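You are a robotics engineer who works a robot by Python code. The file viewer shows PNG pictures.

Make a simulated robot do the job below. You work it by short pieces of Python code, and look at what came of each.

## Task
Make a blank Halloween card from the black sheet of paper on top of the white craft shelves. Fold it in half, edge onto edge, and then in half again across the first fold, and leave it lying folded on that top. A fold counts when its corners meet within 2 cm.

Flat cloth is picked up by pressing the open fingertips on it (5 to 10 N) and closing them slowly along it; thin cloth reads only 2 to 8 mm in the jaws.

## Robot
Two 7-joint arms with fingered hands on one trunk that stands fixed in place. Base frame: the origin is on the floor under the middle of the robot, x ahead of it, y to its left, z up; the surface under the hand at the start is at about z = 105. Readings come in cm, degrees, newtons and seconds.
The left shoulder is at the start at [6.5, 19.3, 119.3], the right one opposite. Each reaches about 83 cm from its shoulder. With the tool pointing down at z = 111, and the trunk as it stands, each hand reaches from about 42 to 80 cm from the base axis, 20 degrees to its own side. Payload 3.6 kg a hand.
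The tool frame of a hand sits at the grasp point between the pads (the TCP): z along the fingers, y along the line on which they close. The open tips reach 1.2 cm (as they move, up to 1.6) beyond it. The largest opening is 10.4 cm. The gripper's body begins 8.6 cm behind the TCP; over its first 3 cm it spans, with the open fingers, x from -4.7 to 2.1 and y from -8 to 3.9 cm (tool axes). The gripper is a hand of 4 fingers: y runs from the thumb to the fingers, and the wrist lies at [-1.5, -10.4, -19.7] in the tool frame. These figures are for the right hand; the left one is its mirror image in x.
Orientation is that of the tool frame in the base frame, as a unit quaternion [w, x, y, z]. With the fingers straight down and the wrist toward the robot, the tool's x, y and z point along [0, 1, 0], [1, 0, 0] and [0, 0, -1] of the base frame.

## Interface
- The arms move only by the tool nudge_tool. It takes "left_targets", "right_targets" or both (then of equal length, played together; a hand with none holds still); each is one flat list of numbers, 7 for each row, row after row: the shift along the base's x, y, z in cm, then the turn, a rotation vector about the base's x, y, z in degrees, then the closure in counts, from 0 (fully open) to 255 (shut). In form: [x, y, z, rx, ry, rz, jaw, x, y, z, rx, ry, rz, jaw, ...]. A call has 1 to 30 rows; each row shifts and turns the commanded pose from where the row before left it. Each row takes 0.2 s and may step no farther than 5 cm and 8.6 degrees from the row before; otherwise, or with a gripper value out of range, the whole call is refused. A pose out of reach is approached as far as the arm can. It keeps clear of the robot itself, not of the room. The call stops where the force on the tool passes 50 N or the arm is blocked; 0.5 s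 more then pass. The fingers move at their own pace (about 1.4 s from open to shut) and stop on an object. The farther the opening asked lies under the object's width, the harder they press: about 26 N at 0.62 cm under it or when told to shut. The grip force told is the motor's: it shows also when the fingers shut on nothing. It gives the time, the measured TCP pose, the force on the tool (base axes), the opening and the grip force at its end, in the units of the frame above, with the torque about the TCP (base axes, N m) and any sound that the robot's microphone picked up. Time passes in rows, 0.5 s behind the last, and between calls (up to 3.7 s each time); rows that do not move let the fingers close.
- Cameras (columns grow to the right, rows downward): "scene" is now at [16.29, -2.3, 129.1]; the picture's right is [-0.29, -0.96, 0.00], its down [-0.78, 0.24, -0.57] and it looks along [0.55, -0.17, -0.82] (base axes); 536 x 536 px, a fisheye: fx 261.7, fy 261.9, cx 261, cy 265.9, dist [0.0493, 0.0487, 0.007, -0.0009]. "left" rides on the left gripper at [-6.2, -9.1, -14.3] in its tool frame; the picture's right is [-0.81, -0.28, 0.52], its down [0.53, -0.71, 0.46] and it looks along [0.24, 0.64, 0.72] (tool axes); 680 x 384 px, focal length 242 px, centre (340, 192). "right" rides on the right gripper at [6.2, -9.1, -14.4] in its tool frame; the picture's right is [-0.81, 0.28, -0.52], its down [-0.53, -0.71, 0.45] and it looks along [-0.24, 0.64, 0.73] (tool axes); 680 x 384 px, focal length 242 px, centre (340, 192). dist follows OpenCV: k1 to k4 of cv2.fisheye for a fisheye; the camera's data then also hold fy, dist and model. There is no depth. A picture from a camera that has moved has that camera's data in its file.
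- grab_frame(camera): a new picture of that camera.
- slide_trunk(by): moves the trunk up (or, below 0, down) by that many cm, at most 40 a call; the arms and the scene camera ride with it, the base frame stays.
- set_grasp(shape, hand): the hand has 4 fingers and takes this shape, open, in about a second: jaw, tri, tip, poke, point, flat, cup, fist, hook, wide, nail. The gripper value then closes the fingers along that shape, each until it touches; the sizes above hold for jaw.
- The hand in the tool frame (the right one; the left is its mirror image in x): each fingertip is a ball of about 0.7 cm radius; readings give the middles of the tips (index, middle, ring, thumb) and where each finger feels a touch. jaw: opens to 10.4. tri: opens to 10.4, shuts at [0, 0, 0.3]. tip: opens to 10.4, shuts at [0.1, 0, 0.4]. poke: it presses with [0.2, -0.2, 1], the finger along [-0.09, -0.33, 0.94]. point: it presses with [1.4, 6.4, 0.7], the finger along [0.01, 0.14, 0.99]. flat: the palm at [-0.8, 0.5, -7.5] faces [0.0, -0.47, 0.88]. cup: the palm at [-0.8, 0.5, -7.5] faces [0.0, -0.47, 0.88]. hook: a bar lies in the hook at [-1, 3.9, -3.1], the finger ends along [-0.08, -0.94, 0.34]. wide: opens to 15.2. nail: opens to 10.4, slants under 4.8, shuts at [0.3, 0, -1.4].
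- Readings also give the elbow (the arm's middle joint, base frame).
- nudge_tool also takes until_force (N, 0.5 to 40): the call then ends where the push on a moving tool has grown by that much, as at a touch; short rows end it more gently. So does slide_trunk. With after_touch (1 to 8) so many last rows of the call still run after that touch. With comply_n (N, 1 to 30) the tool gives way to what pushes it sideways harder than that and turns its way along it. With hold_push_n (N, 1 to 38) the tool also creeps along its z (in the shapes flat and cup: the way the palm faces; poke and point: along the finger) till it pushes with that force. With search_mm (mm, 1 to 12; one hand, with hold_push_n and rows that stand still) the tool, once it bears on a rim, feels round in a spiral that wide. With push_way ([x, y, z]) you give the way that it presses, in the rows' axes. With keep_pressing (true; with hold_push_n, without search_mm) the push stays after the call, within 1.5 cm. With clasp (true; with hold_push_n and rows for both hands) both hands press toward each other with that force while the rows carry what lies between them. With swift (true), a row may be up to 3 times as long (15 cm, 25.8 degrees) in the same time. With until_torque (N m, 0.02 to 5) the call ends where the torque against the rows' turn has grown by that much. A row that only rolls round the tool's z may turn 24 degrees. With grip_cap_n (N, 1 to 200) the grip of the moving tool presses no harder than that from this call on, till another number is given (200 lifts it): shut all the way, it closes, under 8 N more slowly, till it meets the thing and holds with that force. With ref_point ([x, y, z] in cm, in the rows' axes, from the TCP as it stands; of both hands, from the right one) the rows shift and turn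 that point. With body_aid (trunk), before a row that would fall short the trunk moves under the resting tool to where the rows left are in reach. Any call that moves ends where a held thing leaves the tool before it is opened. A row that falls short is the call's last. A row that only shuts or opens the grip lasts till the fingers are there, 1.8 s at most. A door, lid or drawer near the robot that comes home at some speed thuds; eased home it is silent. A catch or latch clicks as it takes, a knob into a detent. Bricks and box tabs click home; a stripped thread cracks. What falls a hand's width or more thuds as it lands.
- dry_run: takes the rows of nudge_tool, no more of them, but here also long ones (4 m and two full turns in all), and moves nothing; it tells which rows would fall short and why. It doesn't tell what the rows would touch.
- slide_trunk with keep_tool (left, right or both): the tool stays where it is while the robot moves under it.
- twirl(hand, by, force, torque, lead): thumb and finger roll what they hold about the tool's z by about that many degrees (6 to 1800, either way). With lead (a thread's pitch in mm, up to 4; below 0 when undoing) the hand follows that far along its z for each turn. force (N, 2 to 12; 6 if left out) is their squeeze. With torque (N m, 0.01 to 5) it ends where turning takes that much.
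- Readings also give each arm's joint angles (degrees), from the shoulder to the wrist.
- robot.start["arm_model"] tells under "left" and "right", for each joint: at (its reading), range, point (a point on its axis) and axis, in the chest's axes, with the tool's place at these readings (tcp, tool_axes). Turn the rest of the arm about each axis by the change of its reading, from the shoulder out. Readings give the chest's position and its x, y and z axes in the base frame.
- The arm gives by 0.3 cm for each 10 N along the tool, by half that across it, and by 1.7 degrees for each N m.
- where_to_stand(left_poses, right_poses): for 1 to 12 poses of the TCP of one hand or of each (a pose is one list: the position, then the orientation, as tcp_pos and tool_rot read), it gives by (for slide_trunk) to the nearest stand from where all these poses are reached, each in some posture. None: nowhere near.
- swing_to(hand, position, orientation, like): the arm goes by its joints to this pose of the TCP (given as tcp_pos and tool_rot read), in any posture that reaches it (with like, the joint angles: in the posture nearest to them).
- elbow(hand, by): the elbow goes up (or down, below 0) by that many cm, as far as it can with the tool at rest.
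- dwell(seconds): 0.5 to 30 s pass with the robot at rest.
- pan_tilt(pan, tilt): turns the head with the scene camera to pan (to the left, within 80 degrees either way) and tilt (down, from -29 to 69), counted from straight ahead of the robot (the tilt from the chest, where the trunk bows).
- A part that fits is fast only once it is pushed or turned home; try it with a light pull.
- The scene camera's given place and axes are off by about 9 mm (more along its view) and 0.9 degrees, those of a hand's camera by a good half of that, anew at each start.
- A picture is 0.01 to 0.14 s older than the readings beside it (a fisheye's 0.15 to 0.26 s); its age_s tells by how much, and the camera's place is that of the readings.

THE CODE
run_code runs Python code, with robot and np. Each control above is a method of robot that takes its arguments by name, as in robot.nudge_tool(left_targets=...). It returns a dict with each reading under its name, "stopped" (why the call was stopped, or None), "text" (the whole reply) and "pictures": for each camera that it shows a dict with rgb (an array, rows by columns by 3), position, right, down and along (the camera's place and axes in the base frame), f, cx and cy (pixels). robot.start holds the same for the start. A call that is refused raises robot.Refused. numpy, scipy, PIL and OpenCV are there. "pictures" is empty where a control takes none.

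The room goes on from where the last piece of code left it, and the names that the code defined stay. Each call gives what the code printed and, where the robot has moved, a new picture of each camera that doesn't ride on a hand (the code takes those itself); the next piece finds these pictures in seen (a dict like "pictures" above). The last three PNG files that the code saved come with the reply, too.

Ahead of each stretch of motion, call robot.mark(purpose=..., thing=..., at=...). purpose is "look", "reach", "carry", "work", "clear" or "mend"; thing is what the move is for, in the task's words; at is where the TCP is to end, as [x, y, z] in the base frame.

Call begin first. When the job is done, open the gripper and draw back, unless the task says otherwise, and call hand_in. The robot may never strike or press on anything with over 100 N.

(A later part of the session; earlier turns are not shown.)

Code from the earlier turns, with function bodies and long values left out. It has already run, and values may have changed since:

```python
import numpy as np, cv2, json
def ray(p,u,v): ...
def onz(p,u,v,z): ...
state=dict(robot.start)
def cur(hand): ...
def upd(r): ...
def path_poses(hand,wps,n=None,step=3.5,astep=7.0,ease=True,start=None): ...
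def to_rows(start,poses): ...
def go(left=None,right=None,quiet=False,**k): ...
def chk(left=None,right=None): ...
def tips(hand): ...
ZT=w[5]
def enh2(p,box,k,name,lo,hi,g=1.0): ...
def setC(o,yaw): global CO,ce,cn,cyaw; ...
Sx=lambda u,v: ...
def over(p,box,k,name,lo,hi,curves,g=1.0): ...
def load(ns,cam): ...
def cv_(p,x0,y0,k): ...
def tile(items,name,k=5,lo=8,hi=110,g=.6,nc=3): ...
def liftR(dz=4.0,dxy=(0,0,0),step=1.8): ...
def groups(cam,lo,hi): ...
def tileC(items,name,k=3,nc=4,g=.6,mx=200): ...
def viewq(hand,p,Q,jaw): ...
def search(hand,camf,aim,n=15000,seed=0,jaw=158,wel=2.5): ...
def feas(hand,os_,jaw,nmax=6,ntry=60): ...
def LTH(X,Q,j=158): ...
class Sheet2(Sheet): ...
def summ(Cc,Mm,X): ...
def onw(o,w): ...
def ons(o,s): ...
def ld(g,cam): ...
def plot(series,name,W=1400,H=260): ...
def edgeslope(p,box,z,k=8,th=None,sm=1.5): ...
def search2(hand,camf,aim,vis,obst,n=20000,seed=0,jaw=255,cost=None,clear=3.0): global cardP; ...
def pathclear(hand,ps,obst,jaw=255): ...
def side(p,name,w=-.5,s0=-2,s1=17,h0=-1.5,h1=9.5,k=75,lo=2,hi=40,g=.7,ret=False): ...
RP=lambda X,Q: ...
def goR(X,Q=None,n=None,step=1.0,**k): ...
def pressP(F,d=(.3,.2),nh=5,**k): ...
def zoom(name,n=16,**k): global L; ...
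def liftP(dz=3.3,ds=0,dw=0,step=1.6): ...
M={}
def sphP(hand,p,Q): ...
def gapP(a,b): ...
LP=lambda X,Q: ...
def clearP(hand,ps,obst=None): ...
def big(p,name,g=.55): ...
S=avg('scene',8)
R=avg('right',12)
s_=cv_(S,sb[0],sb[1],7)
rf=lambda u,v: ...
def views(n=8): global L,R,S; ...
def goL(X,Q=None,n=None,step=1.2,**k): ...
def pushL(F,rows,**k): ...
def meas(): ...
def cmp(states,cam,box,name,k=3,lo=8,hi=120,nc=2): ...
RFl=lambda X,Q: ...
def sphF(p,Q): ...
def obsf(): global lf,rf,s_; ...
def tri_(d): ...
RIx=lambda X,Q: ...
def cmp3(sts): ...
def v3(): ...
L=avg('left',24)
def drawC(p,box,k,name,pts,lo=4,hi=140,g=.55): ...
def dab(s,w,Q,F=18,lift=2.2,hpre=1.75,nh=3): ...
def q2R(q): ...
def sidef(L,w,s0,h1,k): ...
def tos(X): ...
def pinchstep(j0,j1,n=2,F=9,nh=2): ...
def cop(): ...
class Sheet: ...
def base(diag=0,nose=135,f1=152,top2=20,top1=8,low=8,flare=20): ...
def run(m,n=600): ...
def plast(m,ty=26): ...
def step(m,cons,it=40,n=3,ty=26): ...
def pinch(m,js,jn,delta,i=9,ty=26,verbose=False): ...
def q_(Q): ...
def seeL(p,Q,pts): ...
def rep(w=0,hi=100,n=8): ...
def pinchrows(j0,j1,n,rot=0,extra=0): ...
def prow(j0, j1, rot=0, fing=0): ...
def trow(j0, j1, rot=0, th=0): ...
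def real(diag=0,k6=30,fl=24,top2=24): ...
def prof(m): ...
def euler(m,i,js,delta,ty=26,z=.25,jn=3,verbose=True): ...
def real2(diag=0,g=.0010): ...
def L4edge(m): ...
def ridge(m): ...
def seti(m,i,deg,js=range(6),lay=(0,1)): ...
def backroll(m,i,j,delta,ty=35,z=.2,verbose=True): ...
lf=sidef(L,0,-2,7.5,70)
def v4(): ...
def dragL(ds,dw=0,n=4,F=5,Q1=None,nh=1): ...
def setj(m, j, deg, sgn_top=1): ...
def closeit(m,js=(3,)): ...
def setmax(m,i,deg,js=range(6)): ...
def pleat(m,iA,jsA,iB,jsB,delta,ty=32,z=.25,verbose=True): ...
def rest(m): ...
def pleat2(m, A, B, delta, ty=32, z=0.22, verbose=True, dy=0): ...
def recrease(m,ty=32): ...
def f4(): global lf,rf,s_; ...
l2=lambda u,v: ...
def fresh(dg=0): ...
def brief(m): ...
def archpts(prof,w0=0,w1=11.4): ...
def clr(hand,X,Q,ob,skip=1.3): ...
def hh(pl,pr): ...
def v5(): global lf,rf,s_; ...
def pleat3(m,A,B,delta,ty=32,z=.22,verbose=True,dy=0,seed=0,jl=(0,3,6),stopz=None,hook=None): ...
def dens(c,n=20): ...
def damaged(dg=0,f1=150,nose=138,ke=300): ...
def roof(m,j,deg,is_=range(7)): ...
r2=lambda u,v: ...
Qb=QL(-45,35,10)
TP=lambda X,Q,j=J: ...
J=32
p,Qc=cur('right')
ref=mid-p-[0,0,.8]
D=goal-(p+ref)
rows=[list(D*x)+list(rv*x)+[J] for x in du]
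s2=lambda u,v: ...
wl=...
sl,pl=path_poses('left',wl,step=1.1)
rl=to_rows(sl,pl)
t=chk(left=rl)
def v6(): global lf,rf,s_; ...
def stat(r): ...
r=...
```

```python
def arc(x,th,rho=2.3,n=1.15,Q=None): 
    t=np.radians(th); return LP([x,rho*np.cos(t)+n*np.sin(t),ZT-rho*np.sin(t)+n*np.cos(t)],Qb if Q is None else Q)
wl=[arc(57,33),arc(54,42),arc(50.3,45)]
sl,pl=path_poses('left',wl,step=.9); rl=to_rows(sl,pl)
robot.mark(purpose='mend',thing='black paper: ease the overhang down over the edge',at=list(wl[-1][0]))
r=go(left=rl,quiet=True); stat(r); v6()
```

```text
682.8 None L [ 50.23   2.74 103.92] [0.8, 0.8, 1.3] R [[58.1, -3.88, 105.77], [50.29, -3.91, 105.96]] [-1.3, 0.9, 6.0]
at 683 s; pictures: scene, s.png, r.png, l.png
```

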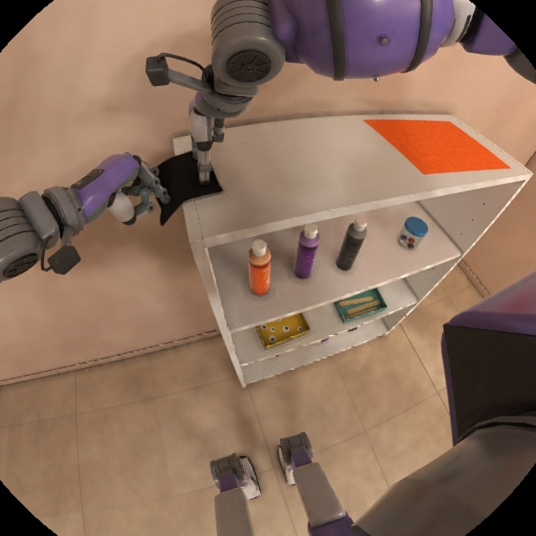

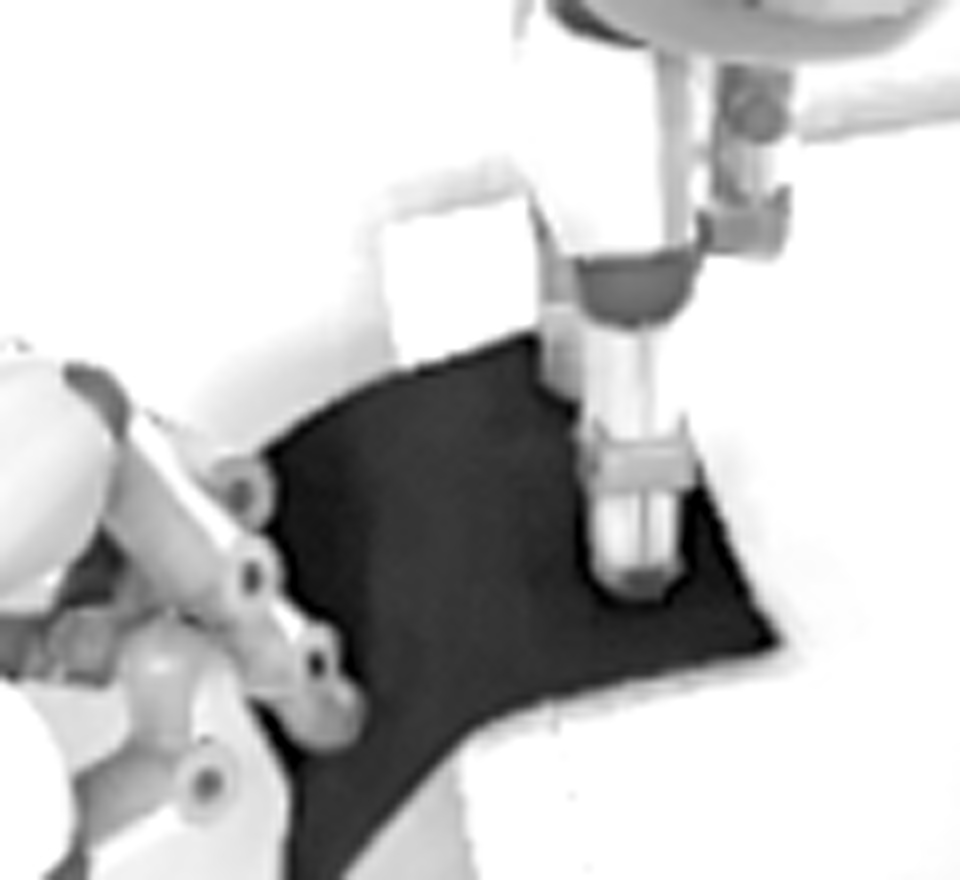

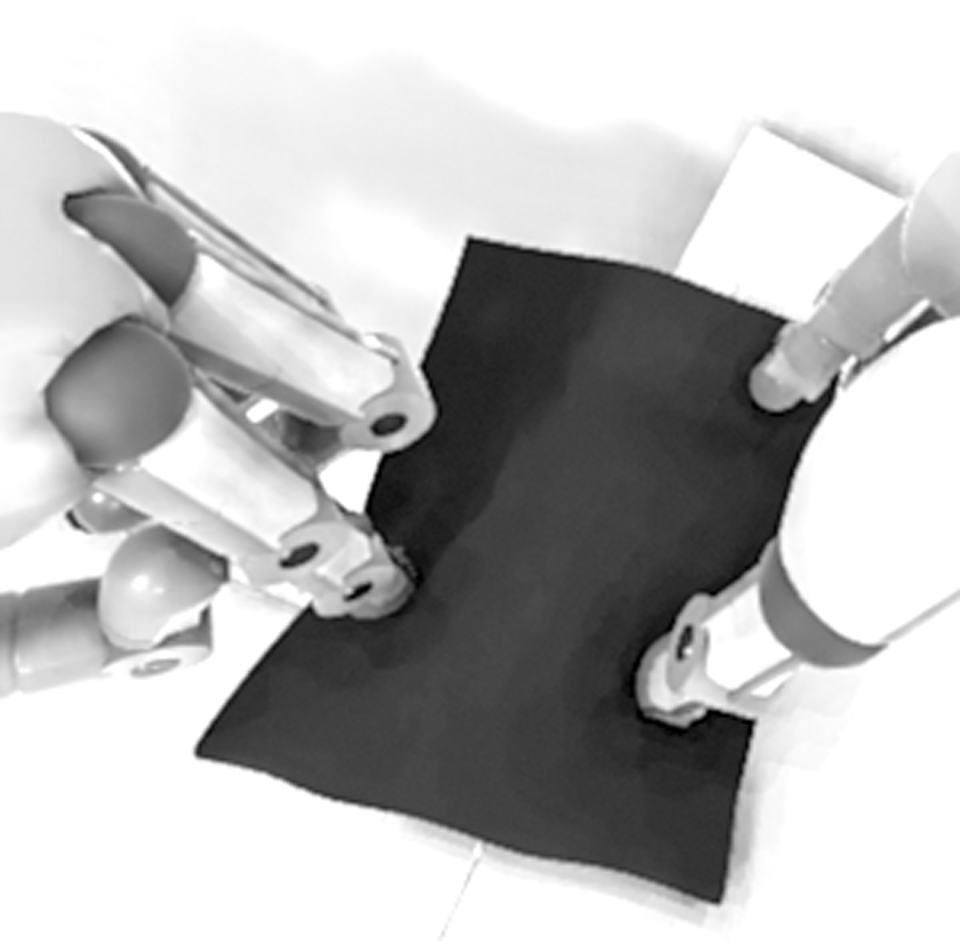

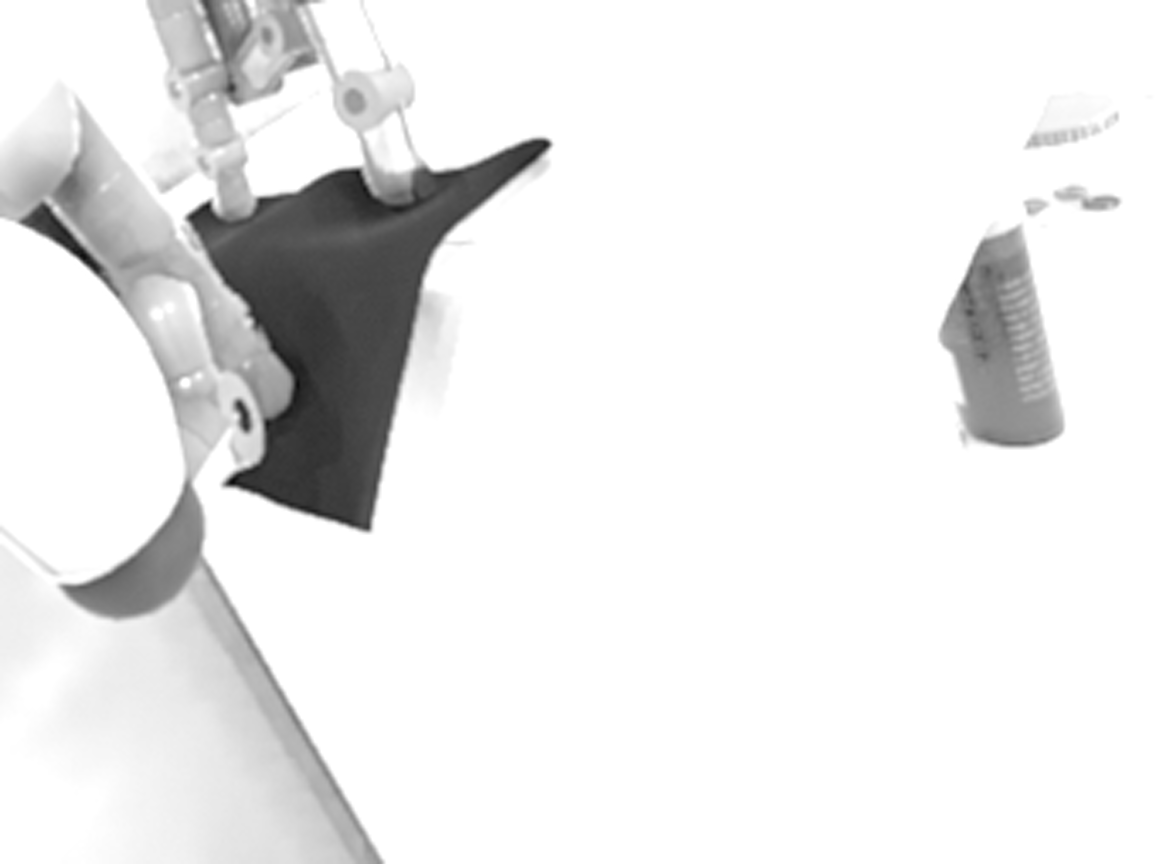

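```python
wl=[arc(50.0,62),arc(50.4,76),arc(54,76),arc(57.3,76)]
sl,pl=path_poses('left',wl,step=.8); rl=to_rows(sl,pl); t=chk(left=rl); print(len(rl),t)
if t.startswith('every row'):
    robot.mark(purpose='mend',thing='black paper: ease the overhang down over the edge',at=list(wl[-1][0]))
    r=go(left=rl,quiet=True,until_force=9); stat(r); v6()
```

```text
14 every row is in reach
left fingertips at the last pose, as now bent (base frame): [[57.3, 1.5, 102.5], [56.3, 5.0, 106.2], [56.9, 6.7, 106.4], [55.5, 3.6, 106.0]]
686.8 None L [ 57.47   1.41 102.49] [-0.9, 0.2, -0.1] R [[58.66, -3.88, 105.85], [50.85, -3.62, 106.02]] [0.0, -0.8, 6.4]
at 687 s; pictures: scene, s.png, r.png, l.png
```

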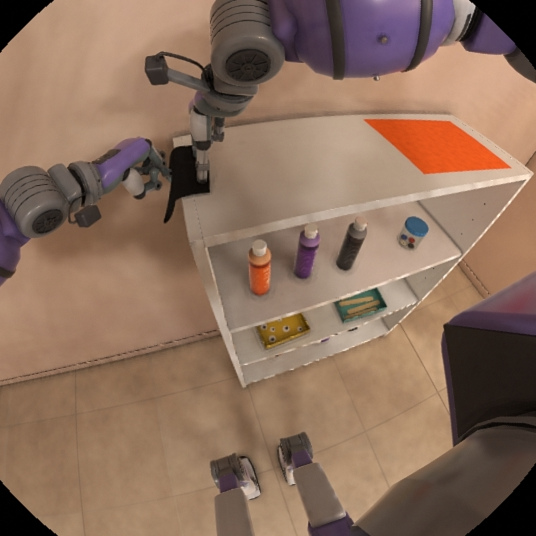

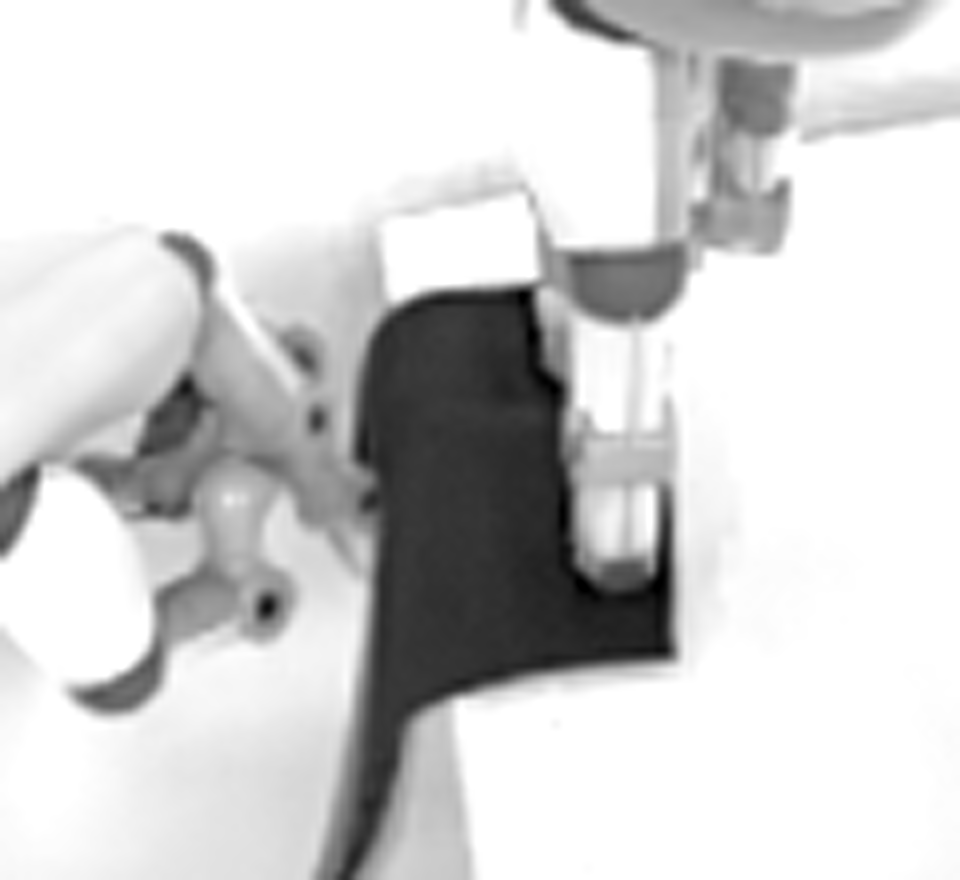

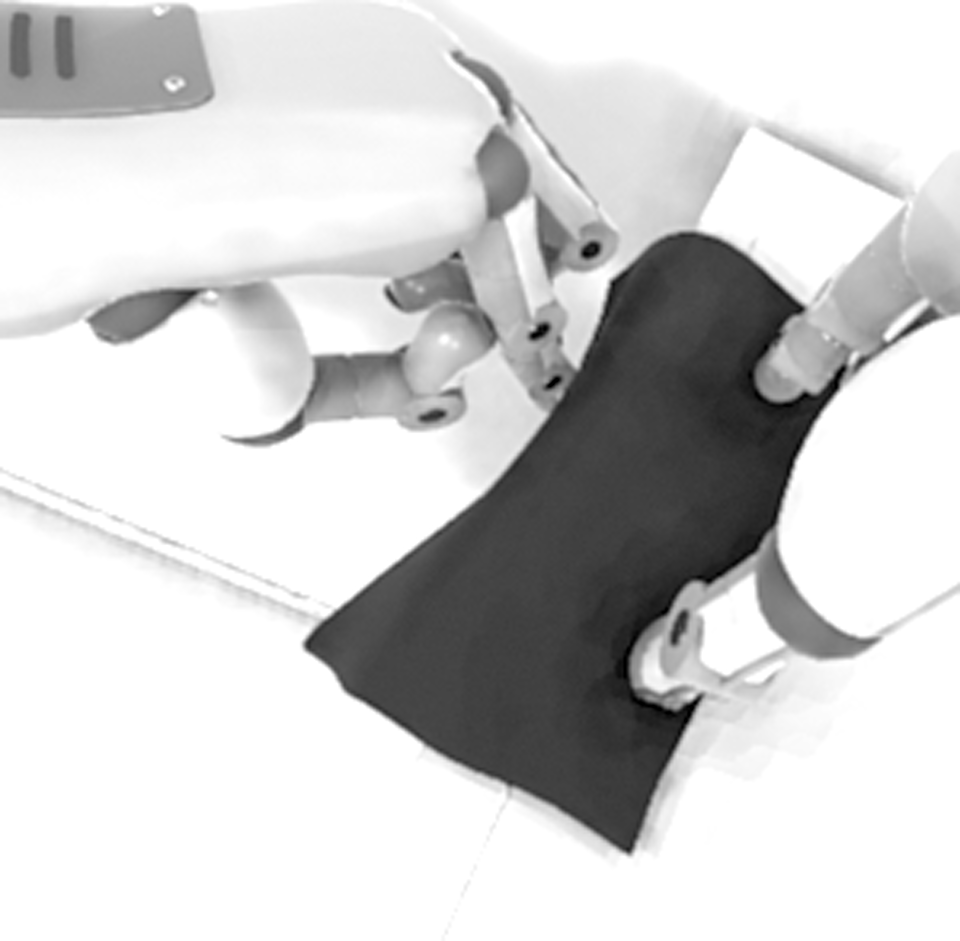

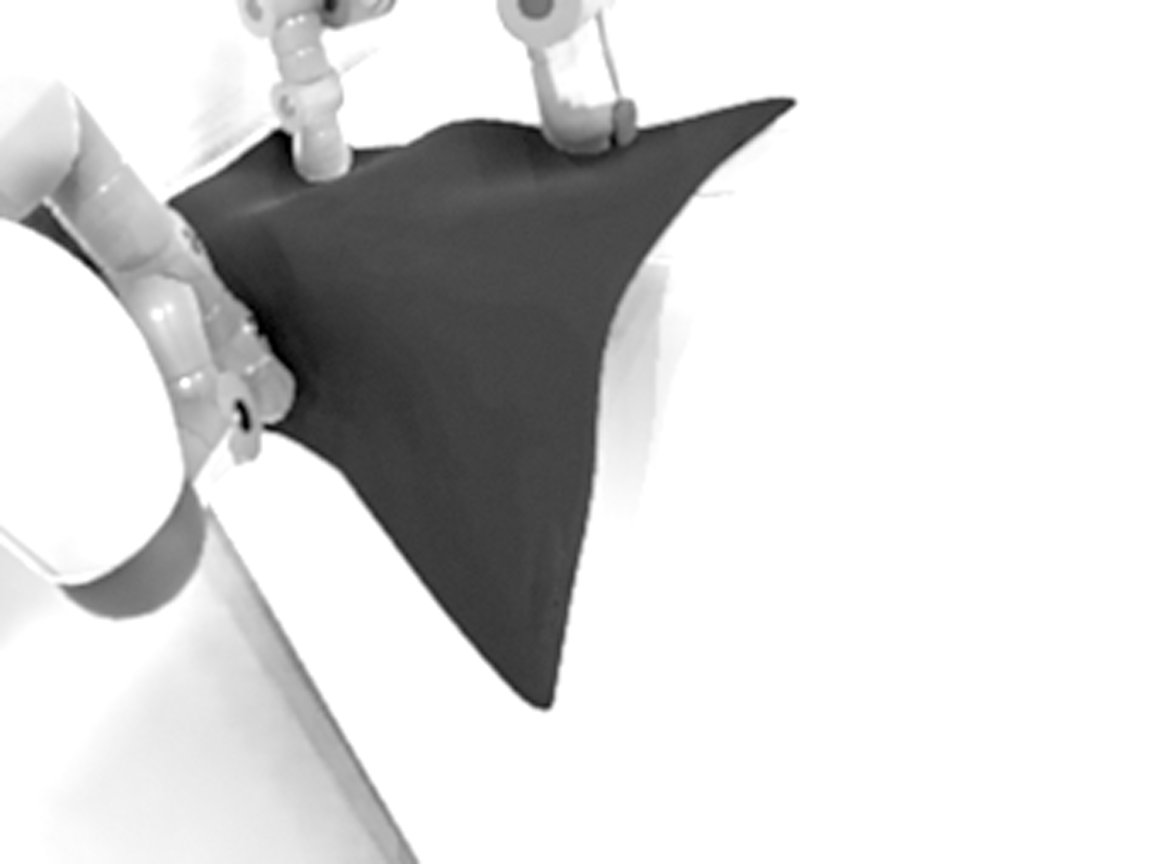

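```python
tri_({'nR':(s_(677,657),rf(630,853),lf(796,101)),'nL':(rf(303,645),lf(548,711))})
print('rT',[onz(*lf(277,131),ZT+h).round(2).tolist() for h in (.2,.7,1.2)],'ridge',[onz(*rf(703,695),ZT+h).round(2).tolist() for h in (.2,.7)],[onz(*rf(790,550),ZT+h).round(2).tolist() for h in (.2,.7)])
print(state['right_ft_torque'],state['right_fingertips'],cur('right')[0])
enh2(S,(160,135,225,235),9,'s.png',6,110,.65); big(R,'r.png'); big(L,'l.png')
```

```text
nR [ 47.52  -4.2  105.11] [14.08  9.8   0.34] [0.04, 0.1, 0.1]
nL [49.39  4.12 99.81] [12.21  1.48 -4.96] [0.0, 0.0]
rT [[66.78, -8.59, 104.97], [64.59, -7.01, 105.47], [62.4, -5.42, 105.97]] ridge [[50.46, -4.64, 104.97], [50.33, -4.54, 105.47]] [[54.31, -5.61, 104.97], [54.06, -5.48, 105.47]]
[0.02, -0.1, -0.09] [[-0.01, 3.92, 0.68], [-0.75, -0.33, -5.8], [-2.56, -0.36, -6.63], [0.22, -3.89, 0.55]] [ 54.74  -3.98 106.51]
at 687 s; pictures: s.png, r.png, l.png
```

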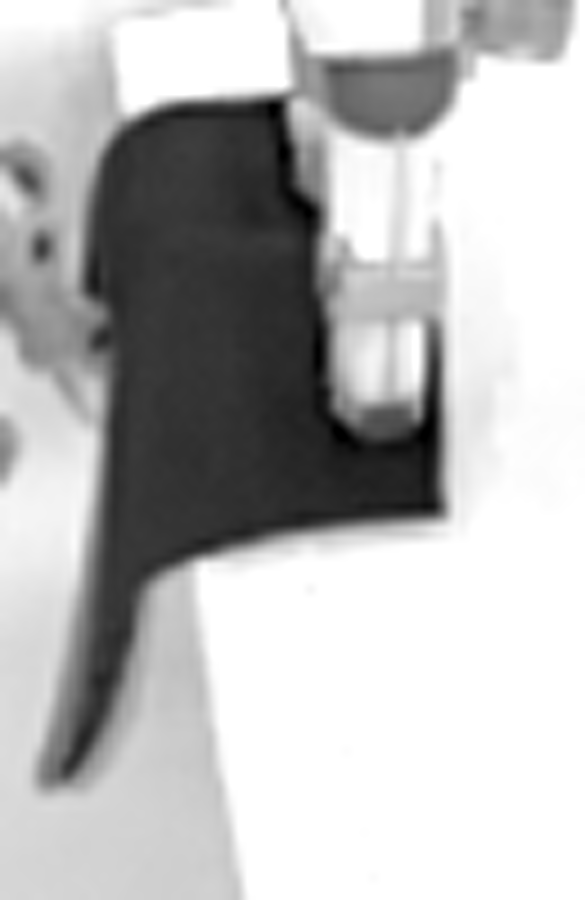

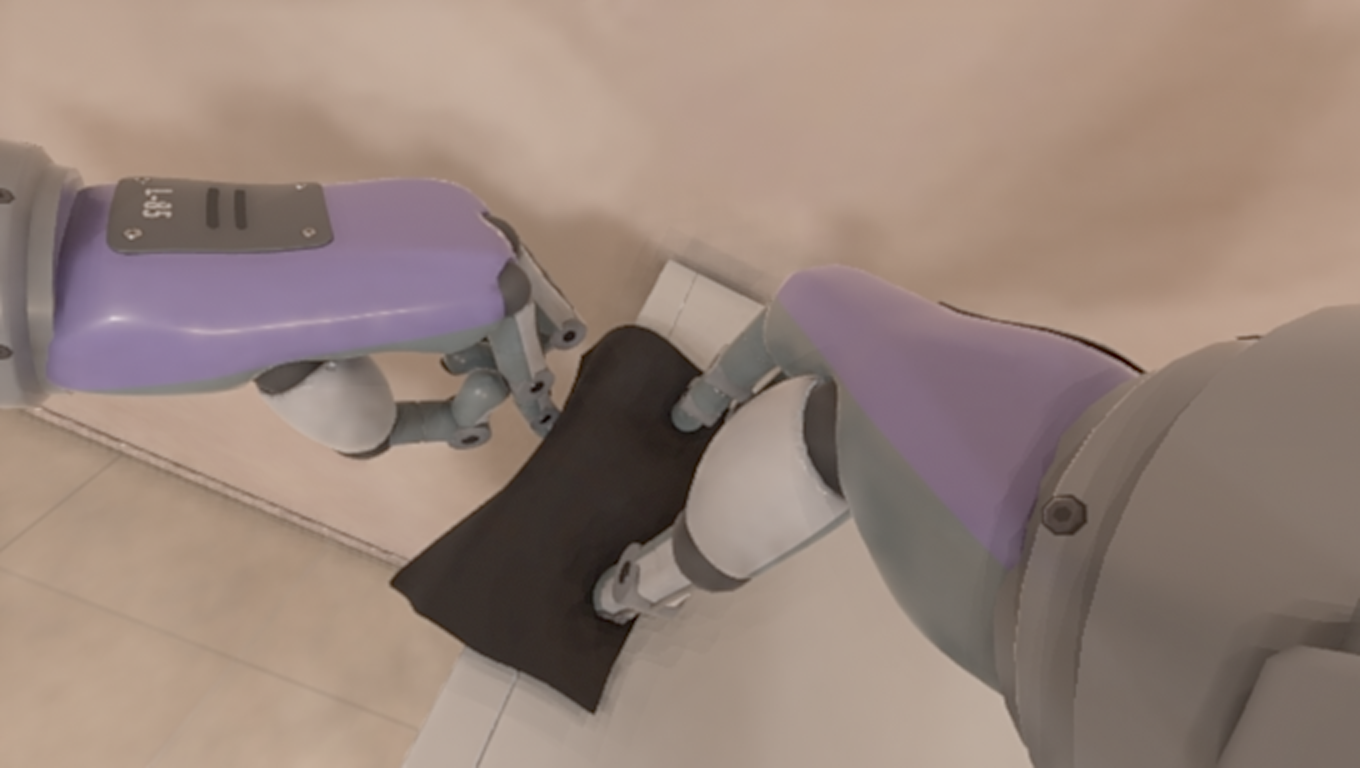

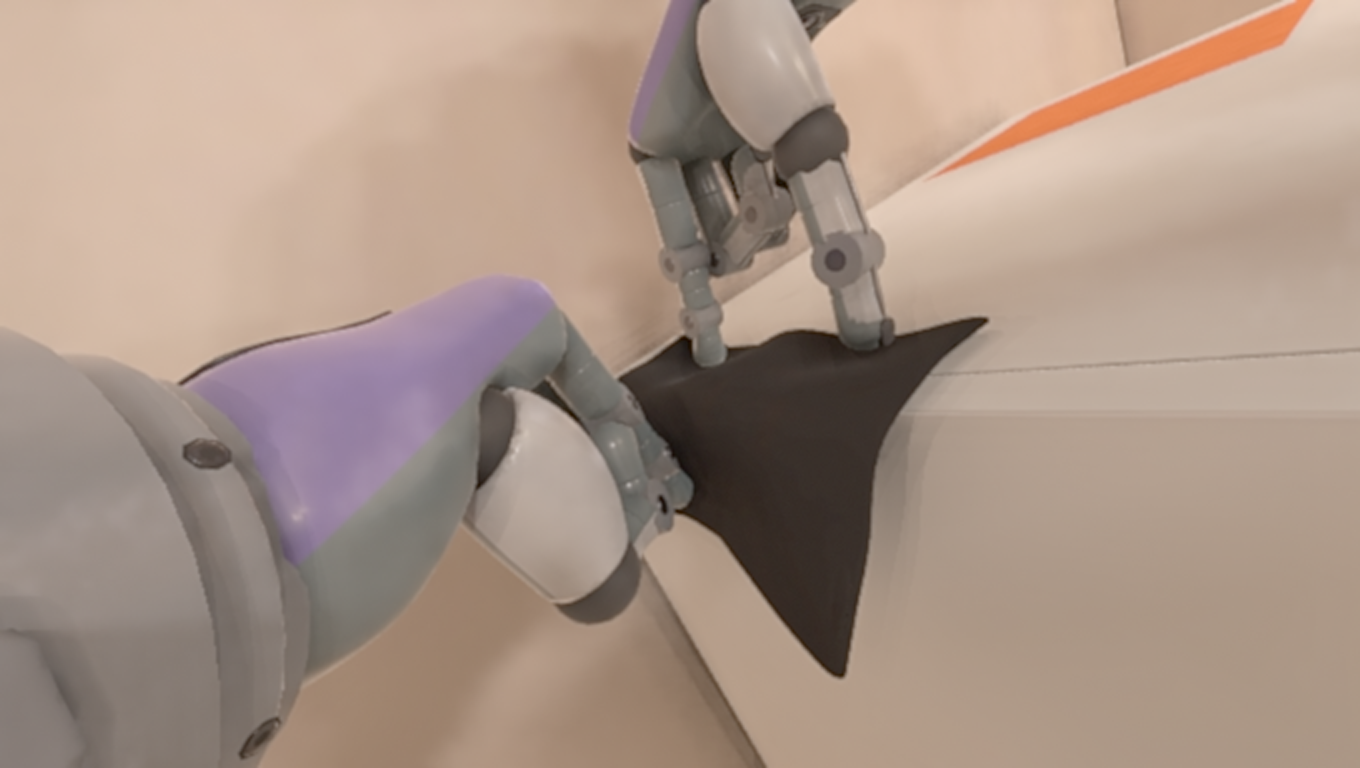

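```python
wl=[LP([57.5,3.3,103.3],Qb),LP([58.5,6.0,105.0],Qb),LP([61.5,9.5,105.0],Qb)]
sl,pl=path_poses('left',wl,step=1.2); rl=to_rows(sl,pl); t=chk(left=rl); print(len(rl),t)
if t.startswith('every row'):
    robot.mark(purpose='clear',thing='black paper',at=list(wl[-1][0]))
    r=go(left=rl,quiet=True); stat(r); v6()
```

```text
11 every row is in reach
left fingertips at the last pose, as now bent (base frame): [[61.4, 9.6, 104.9], [60.5, 12.9, 108.6], [61.1, 14.7, 108.7], [59.6, 11.6, 108.4]]
690.2 None L [ 61.51   9.56 105.08] [0.0, 0.4, 0.1] R [[58.53, -3.93, 105.76], [50.64, -3.73, 105.94]] [0.8, 0.3, 6.4]
at 690 s; pictures: scene, s.png, r.png, l.png
```

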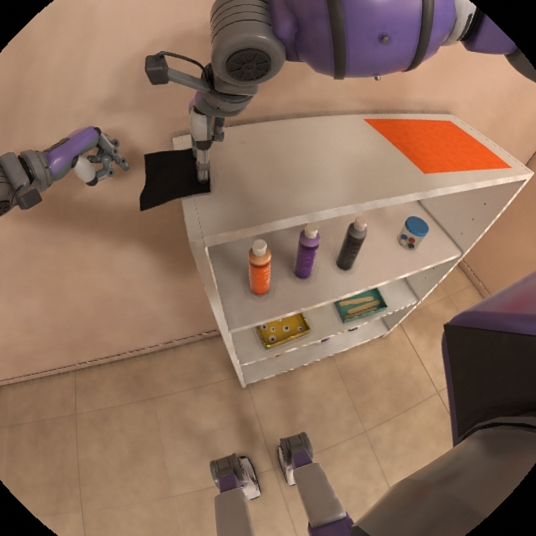

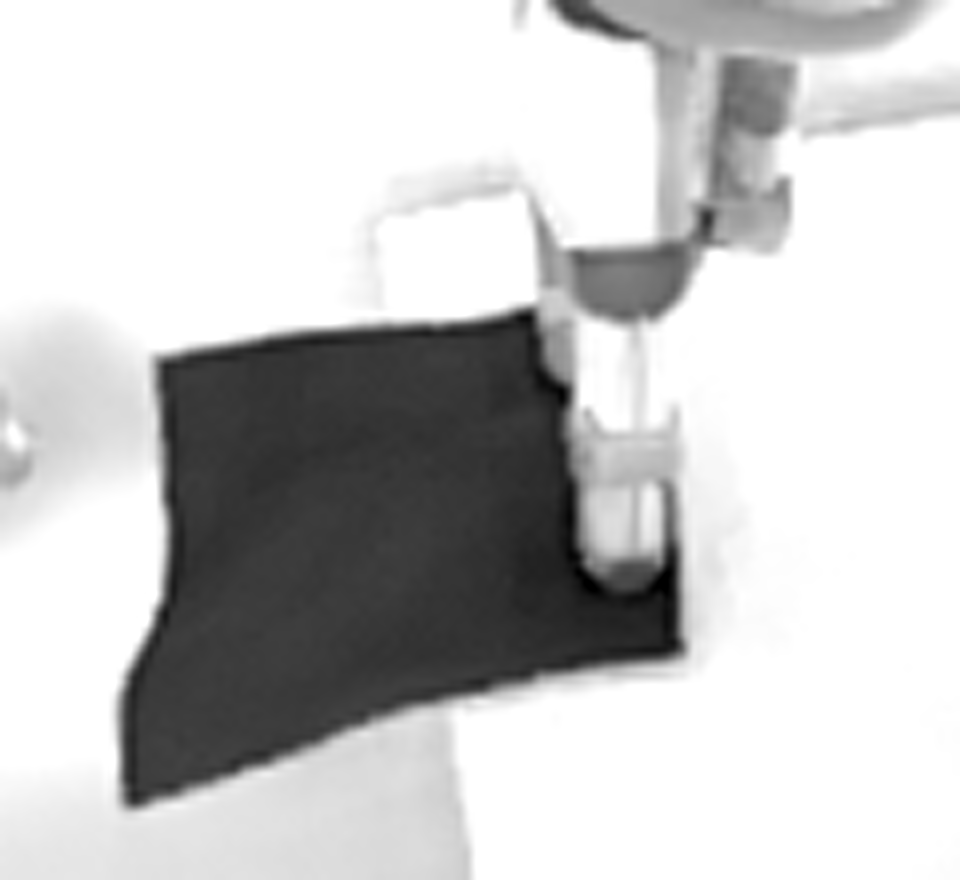

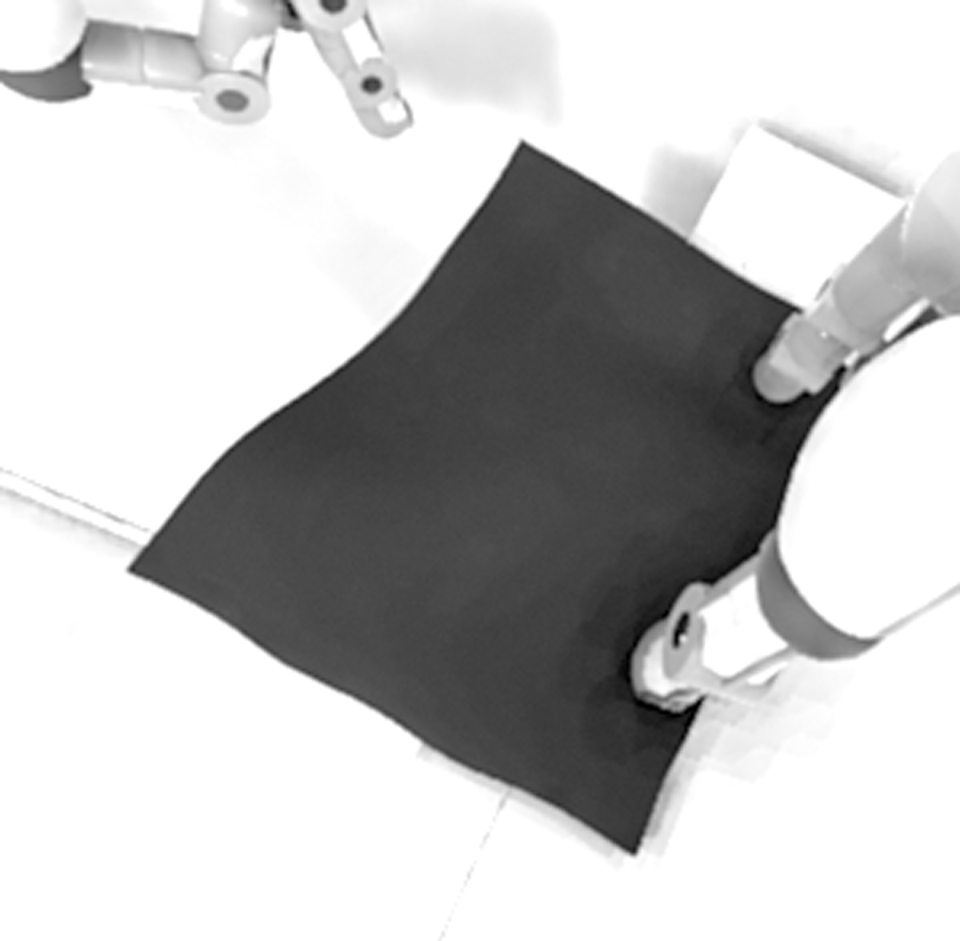

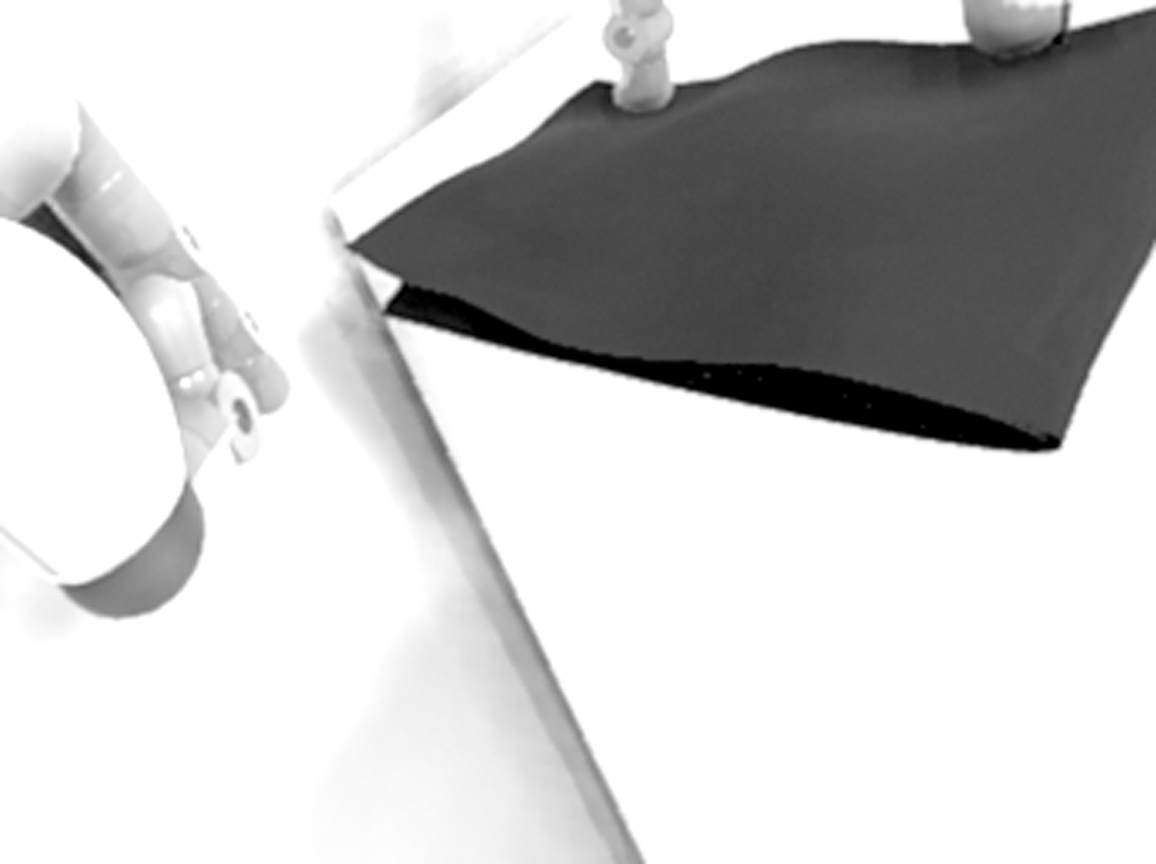

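```python
tri_({'c4':(s_(158,357),rf(522,141),lf(347,246)),'nL':(s_(126,808),rf(128,570),lf(1060,445)),'nR':(s_(686,655),rf(635,857))})
o,d=ray(*lf(384,313))
for t in np.arange(15,21,.7):
    X=o+d/np.linalg.norm(d)*t; print(X.round(2),np.linalg.norm(X-M['nL']).round(2),np.linalg.norm(X-M['c4']).round(2))
print(np.linalg.norm(M['c4']-M['nL']),L['position'])
enh2(L,(350,185,460,245),10,'l.png',2,60,.6); enh2(S,(135,145,215,215),12,'s.png',6,110,.65)
```

```text
c4 [ 61.88   5.38 106.07] [-0.28  0.22  1.3 ] [0.07, 0.11, 0.06]
nL [ 48.75   6.65 103.81] [12.85 -1.05 -0.97] [0.06, 0.13, 0.1]
nR [ 47.21  -4.41 105.33] [14.39 10.01  0.56] [0.03, 0.03]
[ 57.04   8.9  106.72] 9.08 6.01
[ 57.56   8.52 106.43] 9.38 5.35
[ 58.07   8.14 106.15] 9.73 4.7
[ 58.58   7.76 105.86] 10.11 4.07
[ 59.09   7.38 105.57] 10.52 3.46
[ 59.61   7.   105.28] 10.96 2.9
[ 60.12   6.62 104.99] 11.43 2.41
[ 60.63   6.24 104.71] 11.92 2.04
[ 61.14   5.86 104.42] 12.43 1.87
13.381866276133001 [ 46.07  17.05 112.9 ]
at 690 s; pictures: l.png, s.png
```

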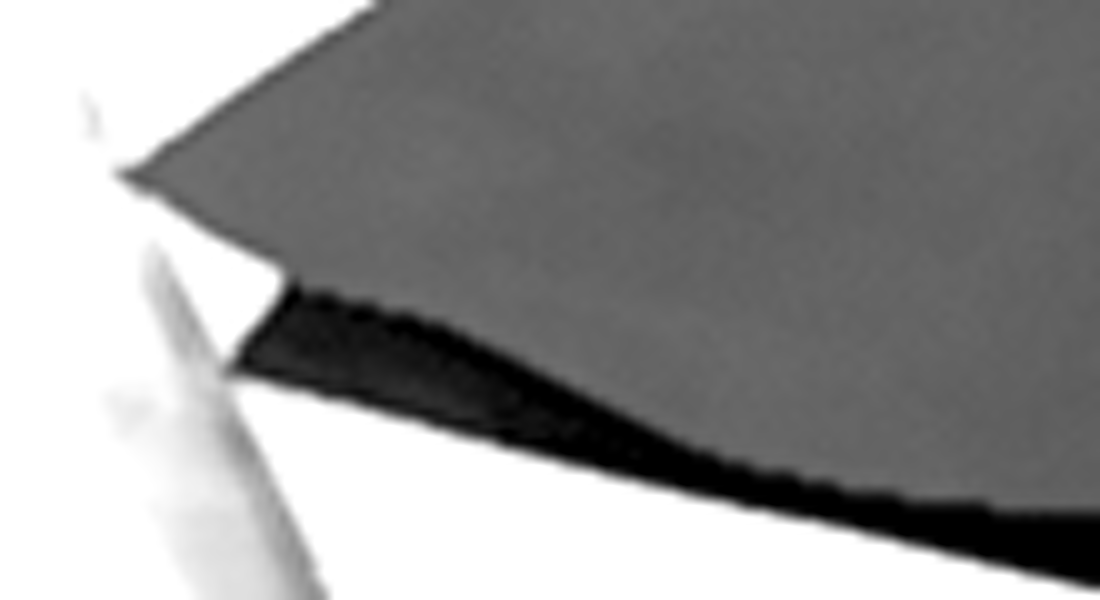

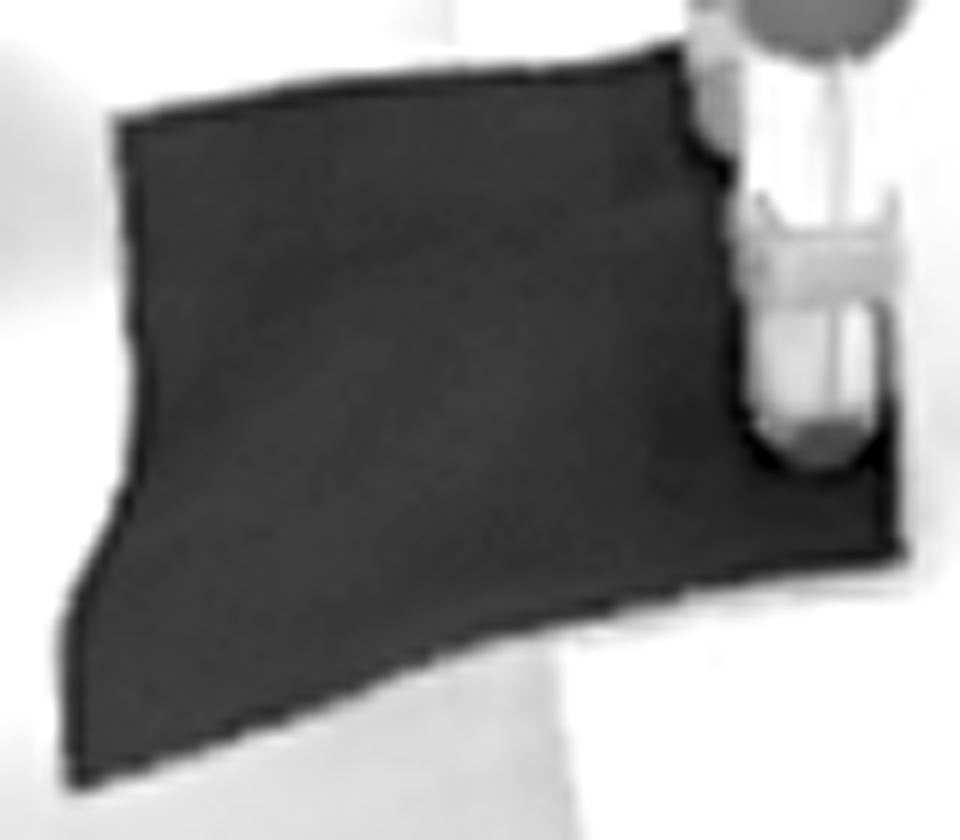

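```python
p,Qc=cur('right'); T=tips('right'); mid=(T[0]+T[3])/2; ref=mid-p-[0,0,.8]
n=8; u=np.arange(n+1)/n; u=.5*u+.5*(3*u*u-2*u**3); du=np.diff(u)
D=np.array([-.3,-7.6,0]); rv=np.array([0,0,7.])
rows=[list(D*x)+list(rv*x)+[J] for x in du]
robot.mark(purpose='carry',thing='black paper: back onto the top',at=list(p+D))
r=go(right=rows+[[0,0,0,0,0,0,J]],ref_point=list(ref),hold_push_n=6,push_way=[0,0,-1],keep_pressing=True,grip_cap_n=2,quiet=True); stat(r)
views(); big(S,'s.png')
```

```text
692.1 stopped in row 7 (right hand): the held thing left the tool; the commanded pose is now the measured one L [ 61.52   9.59 105.05] [-0.1, -0.6, -0.3] R [[59.34, -8.88, 105.8], [49.25, -9.83, 105.89]] [0.0, -0.1, 0.7]
at 692 s; pictures: scene, r.png, l.png, s.png
```

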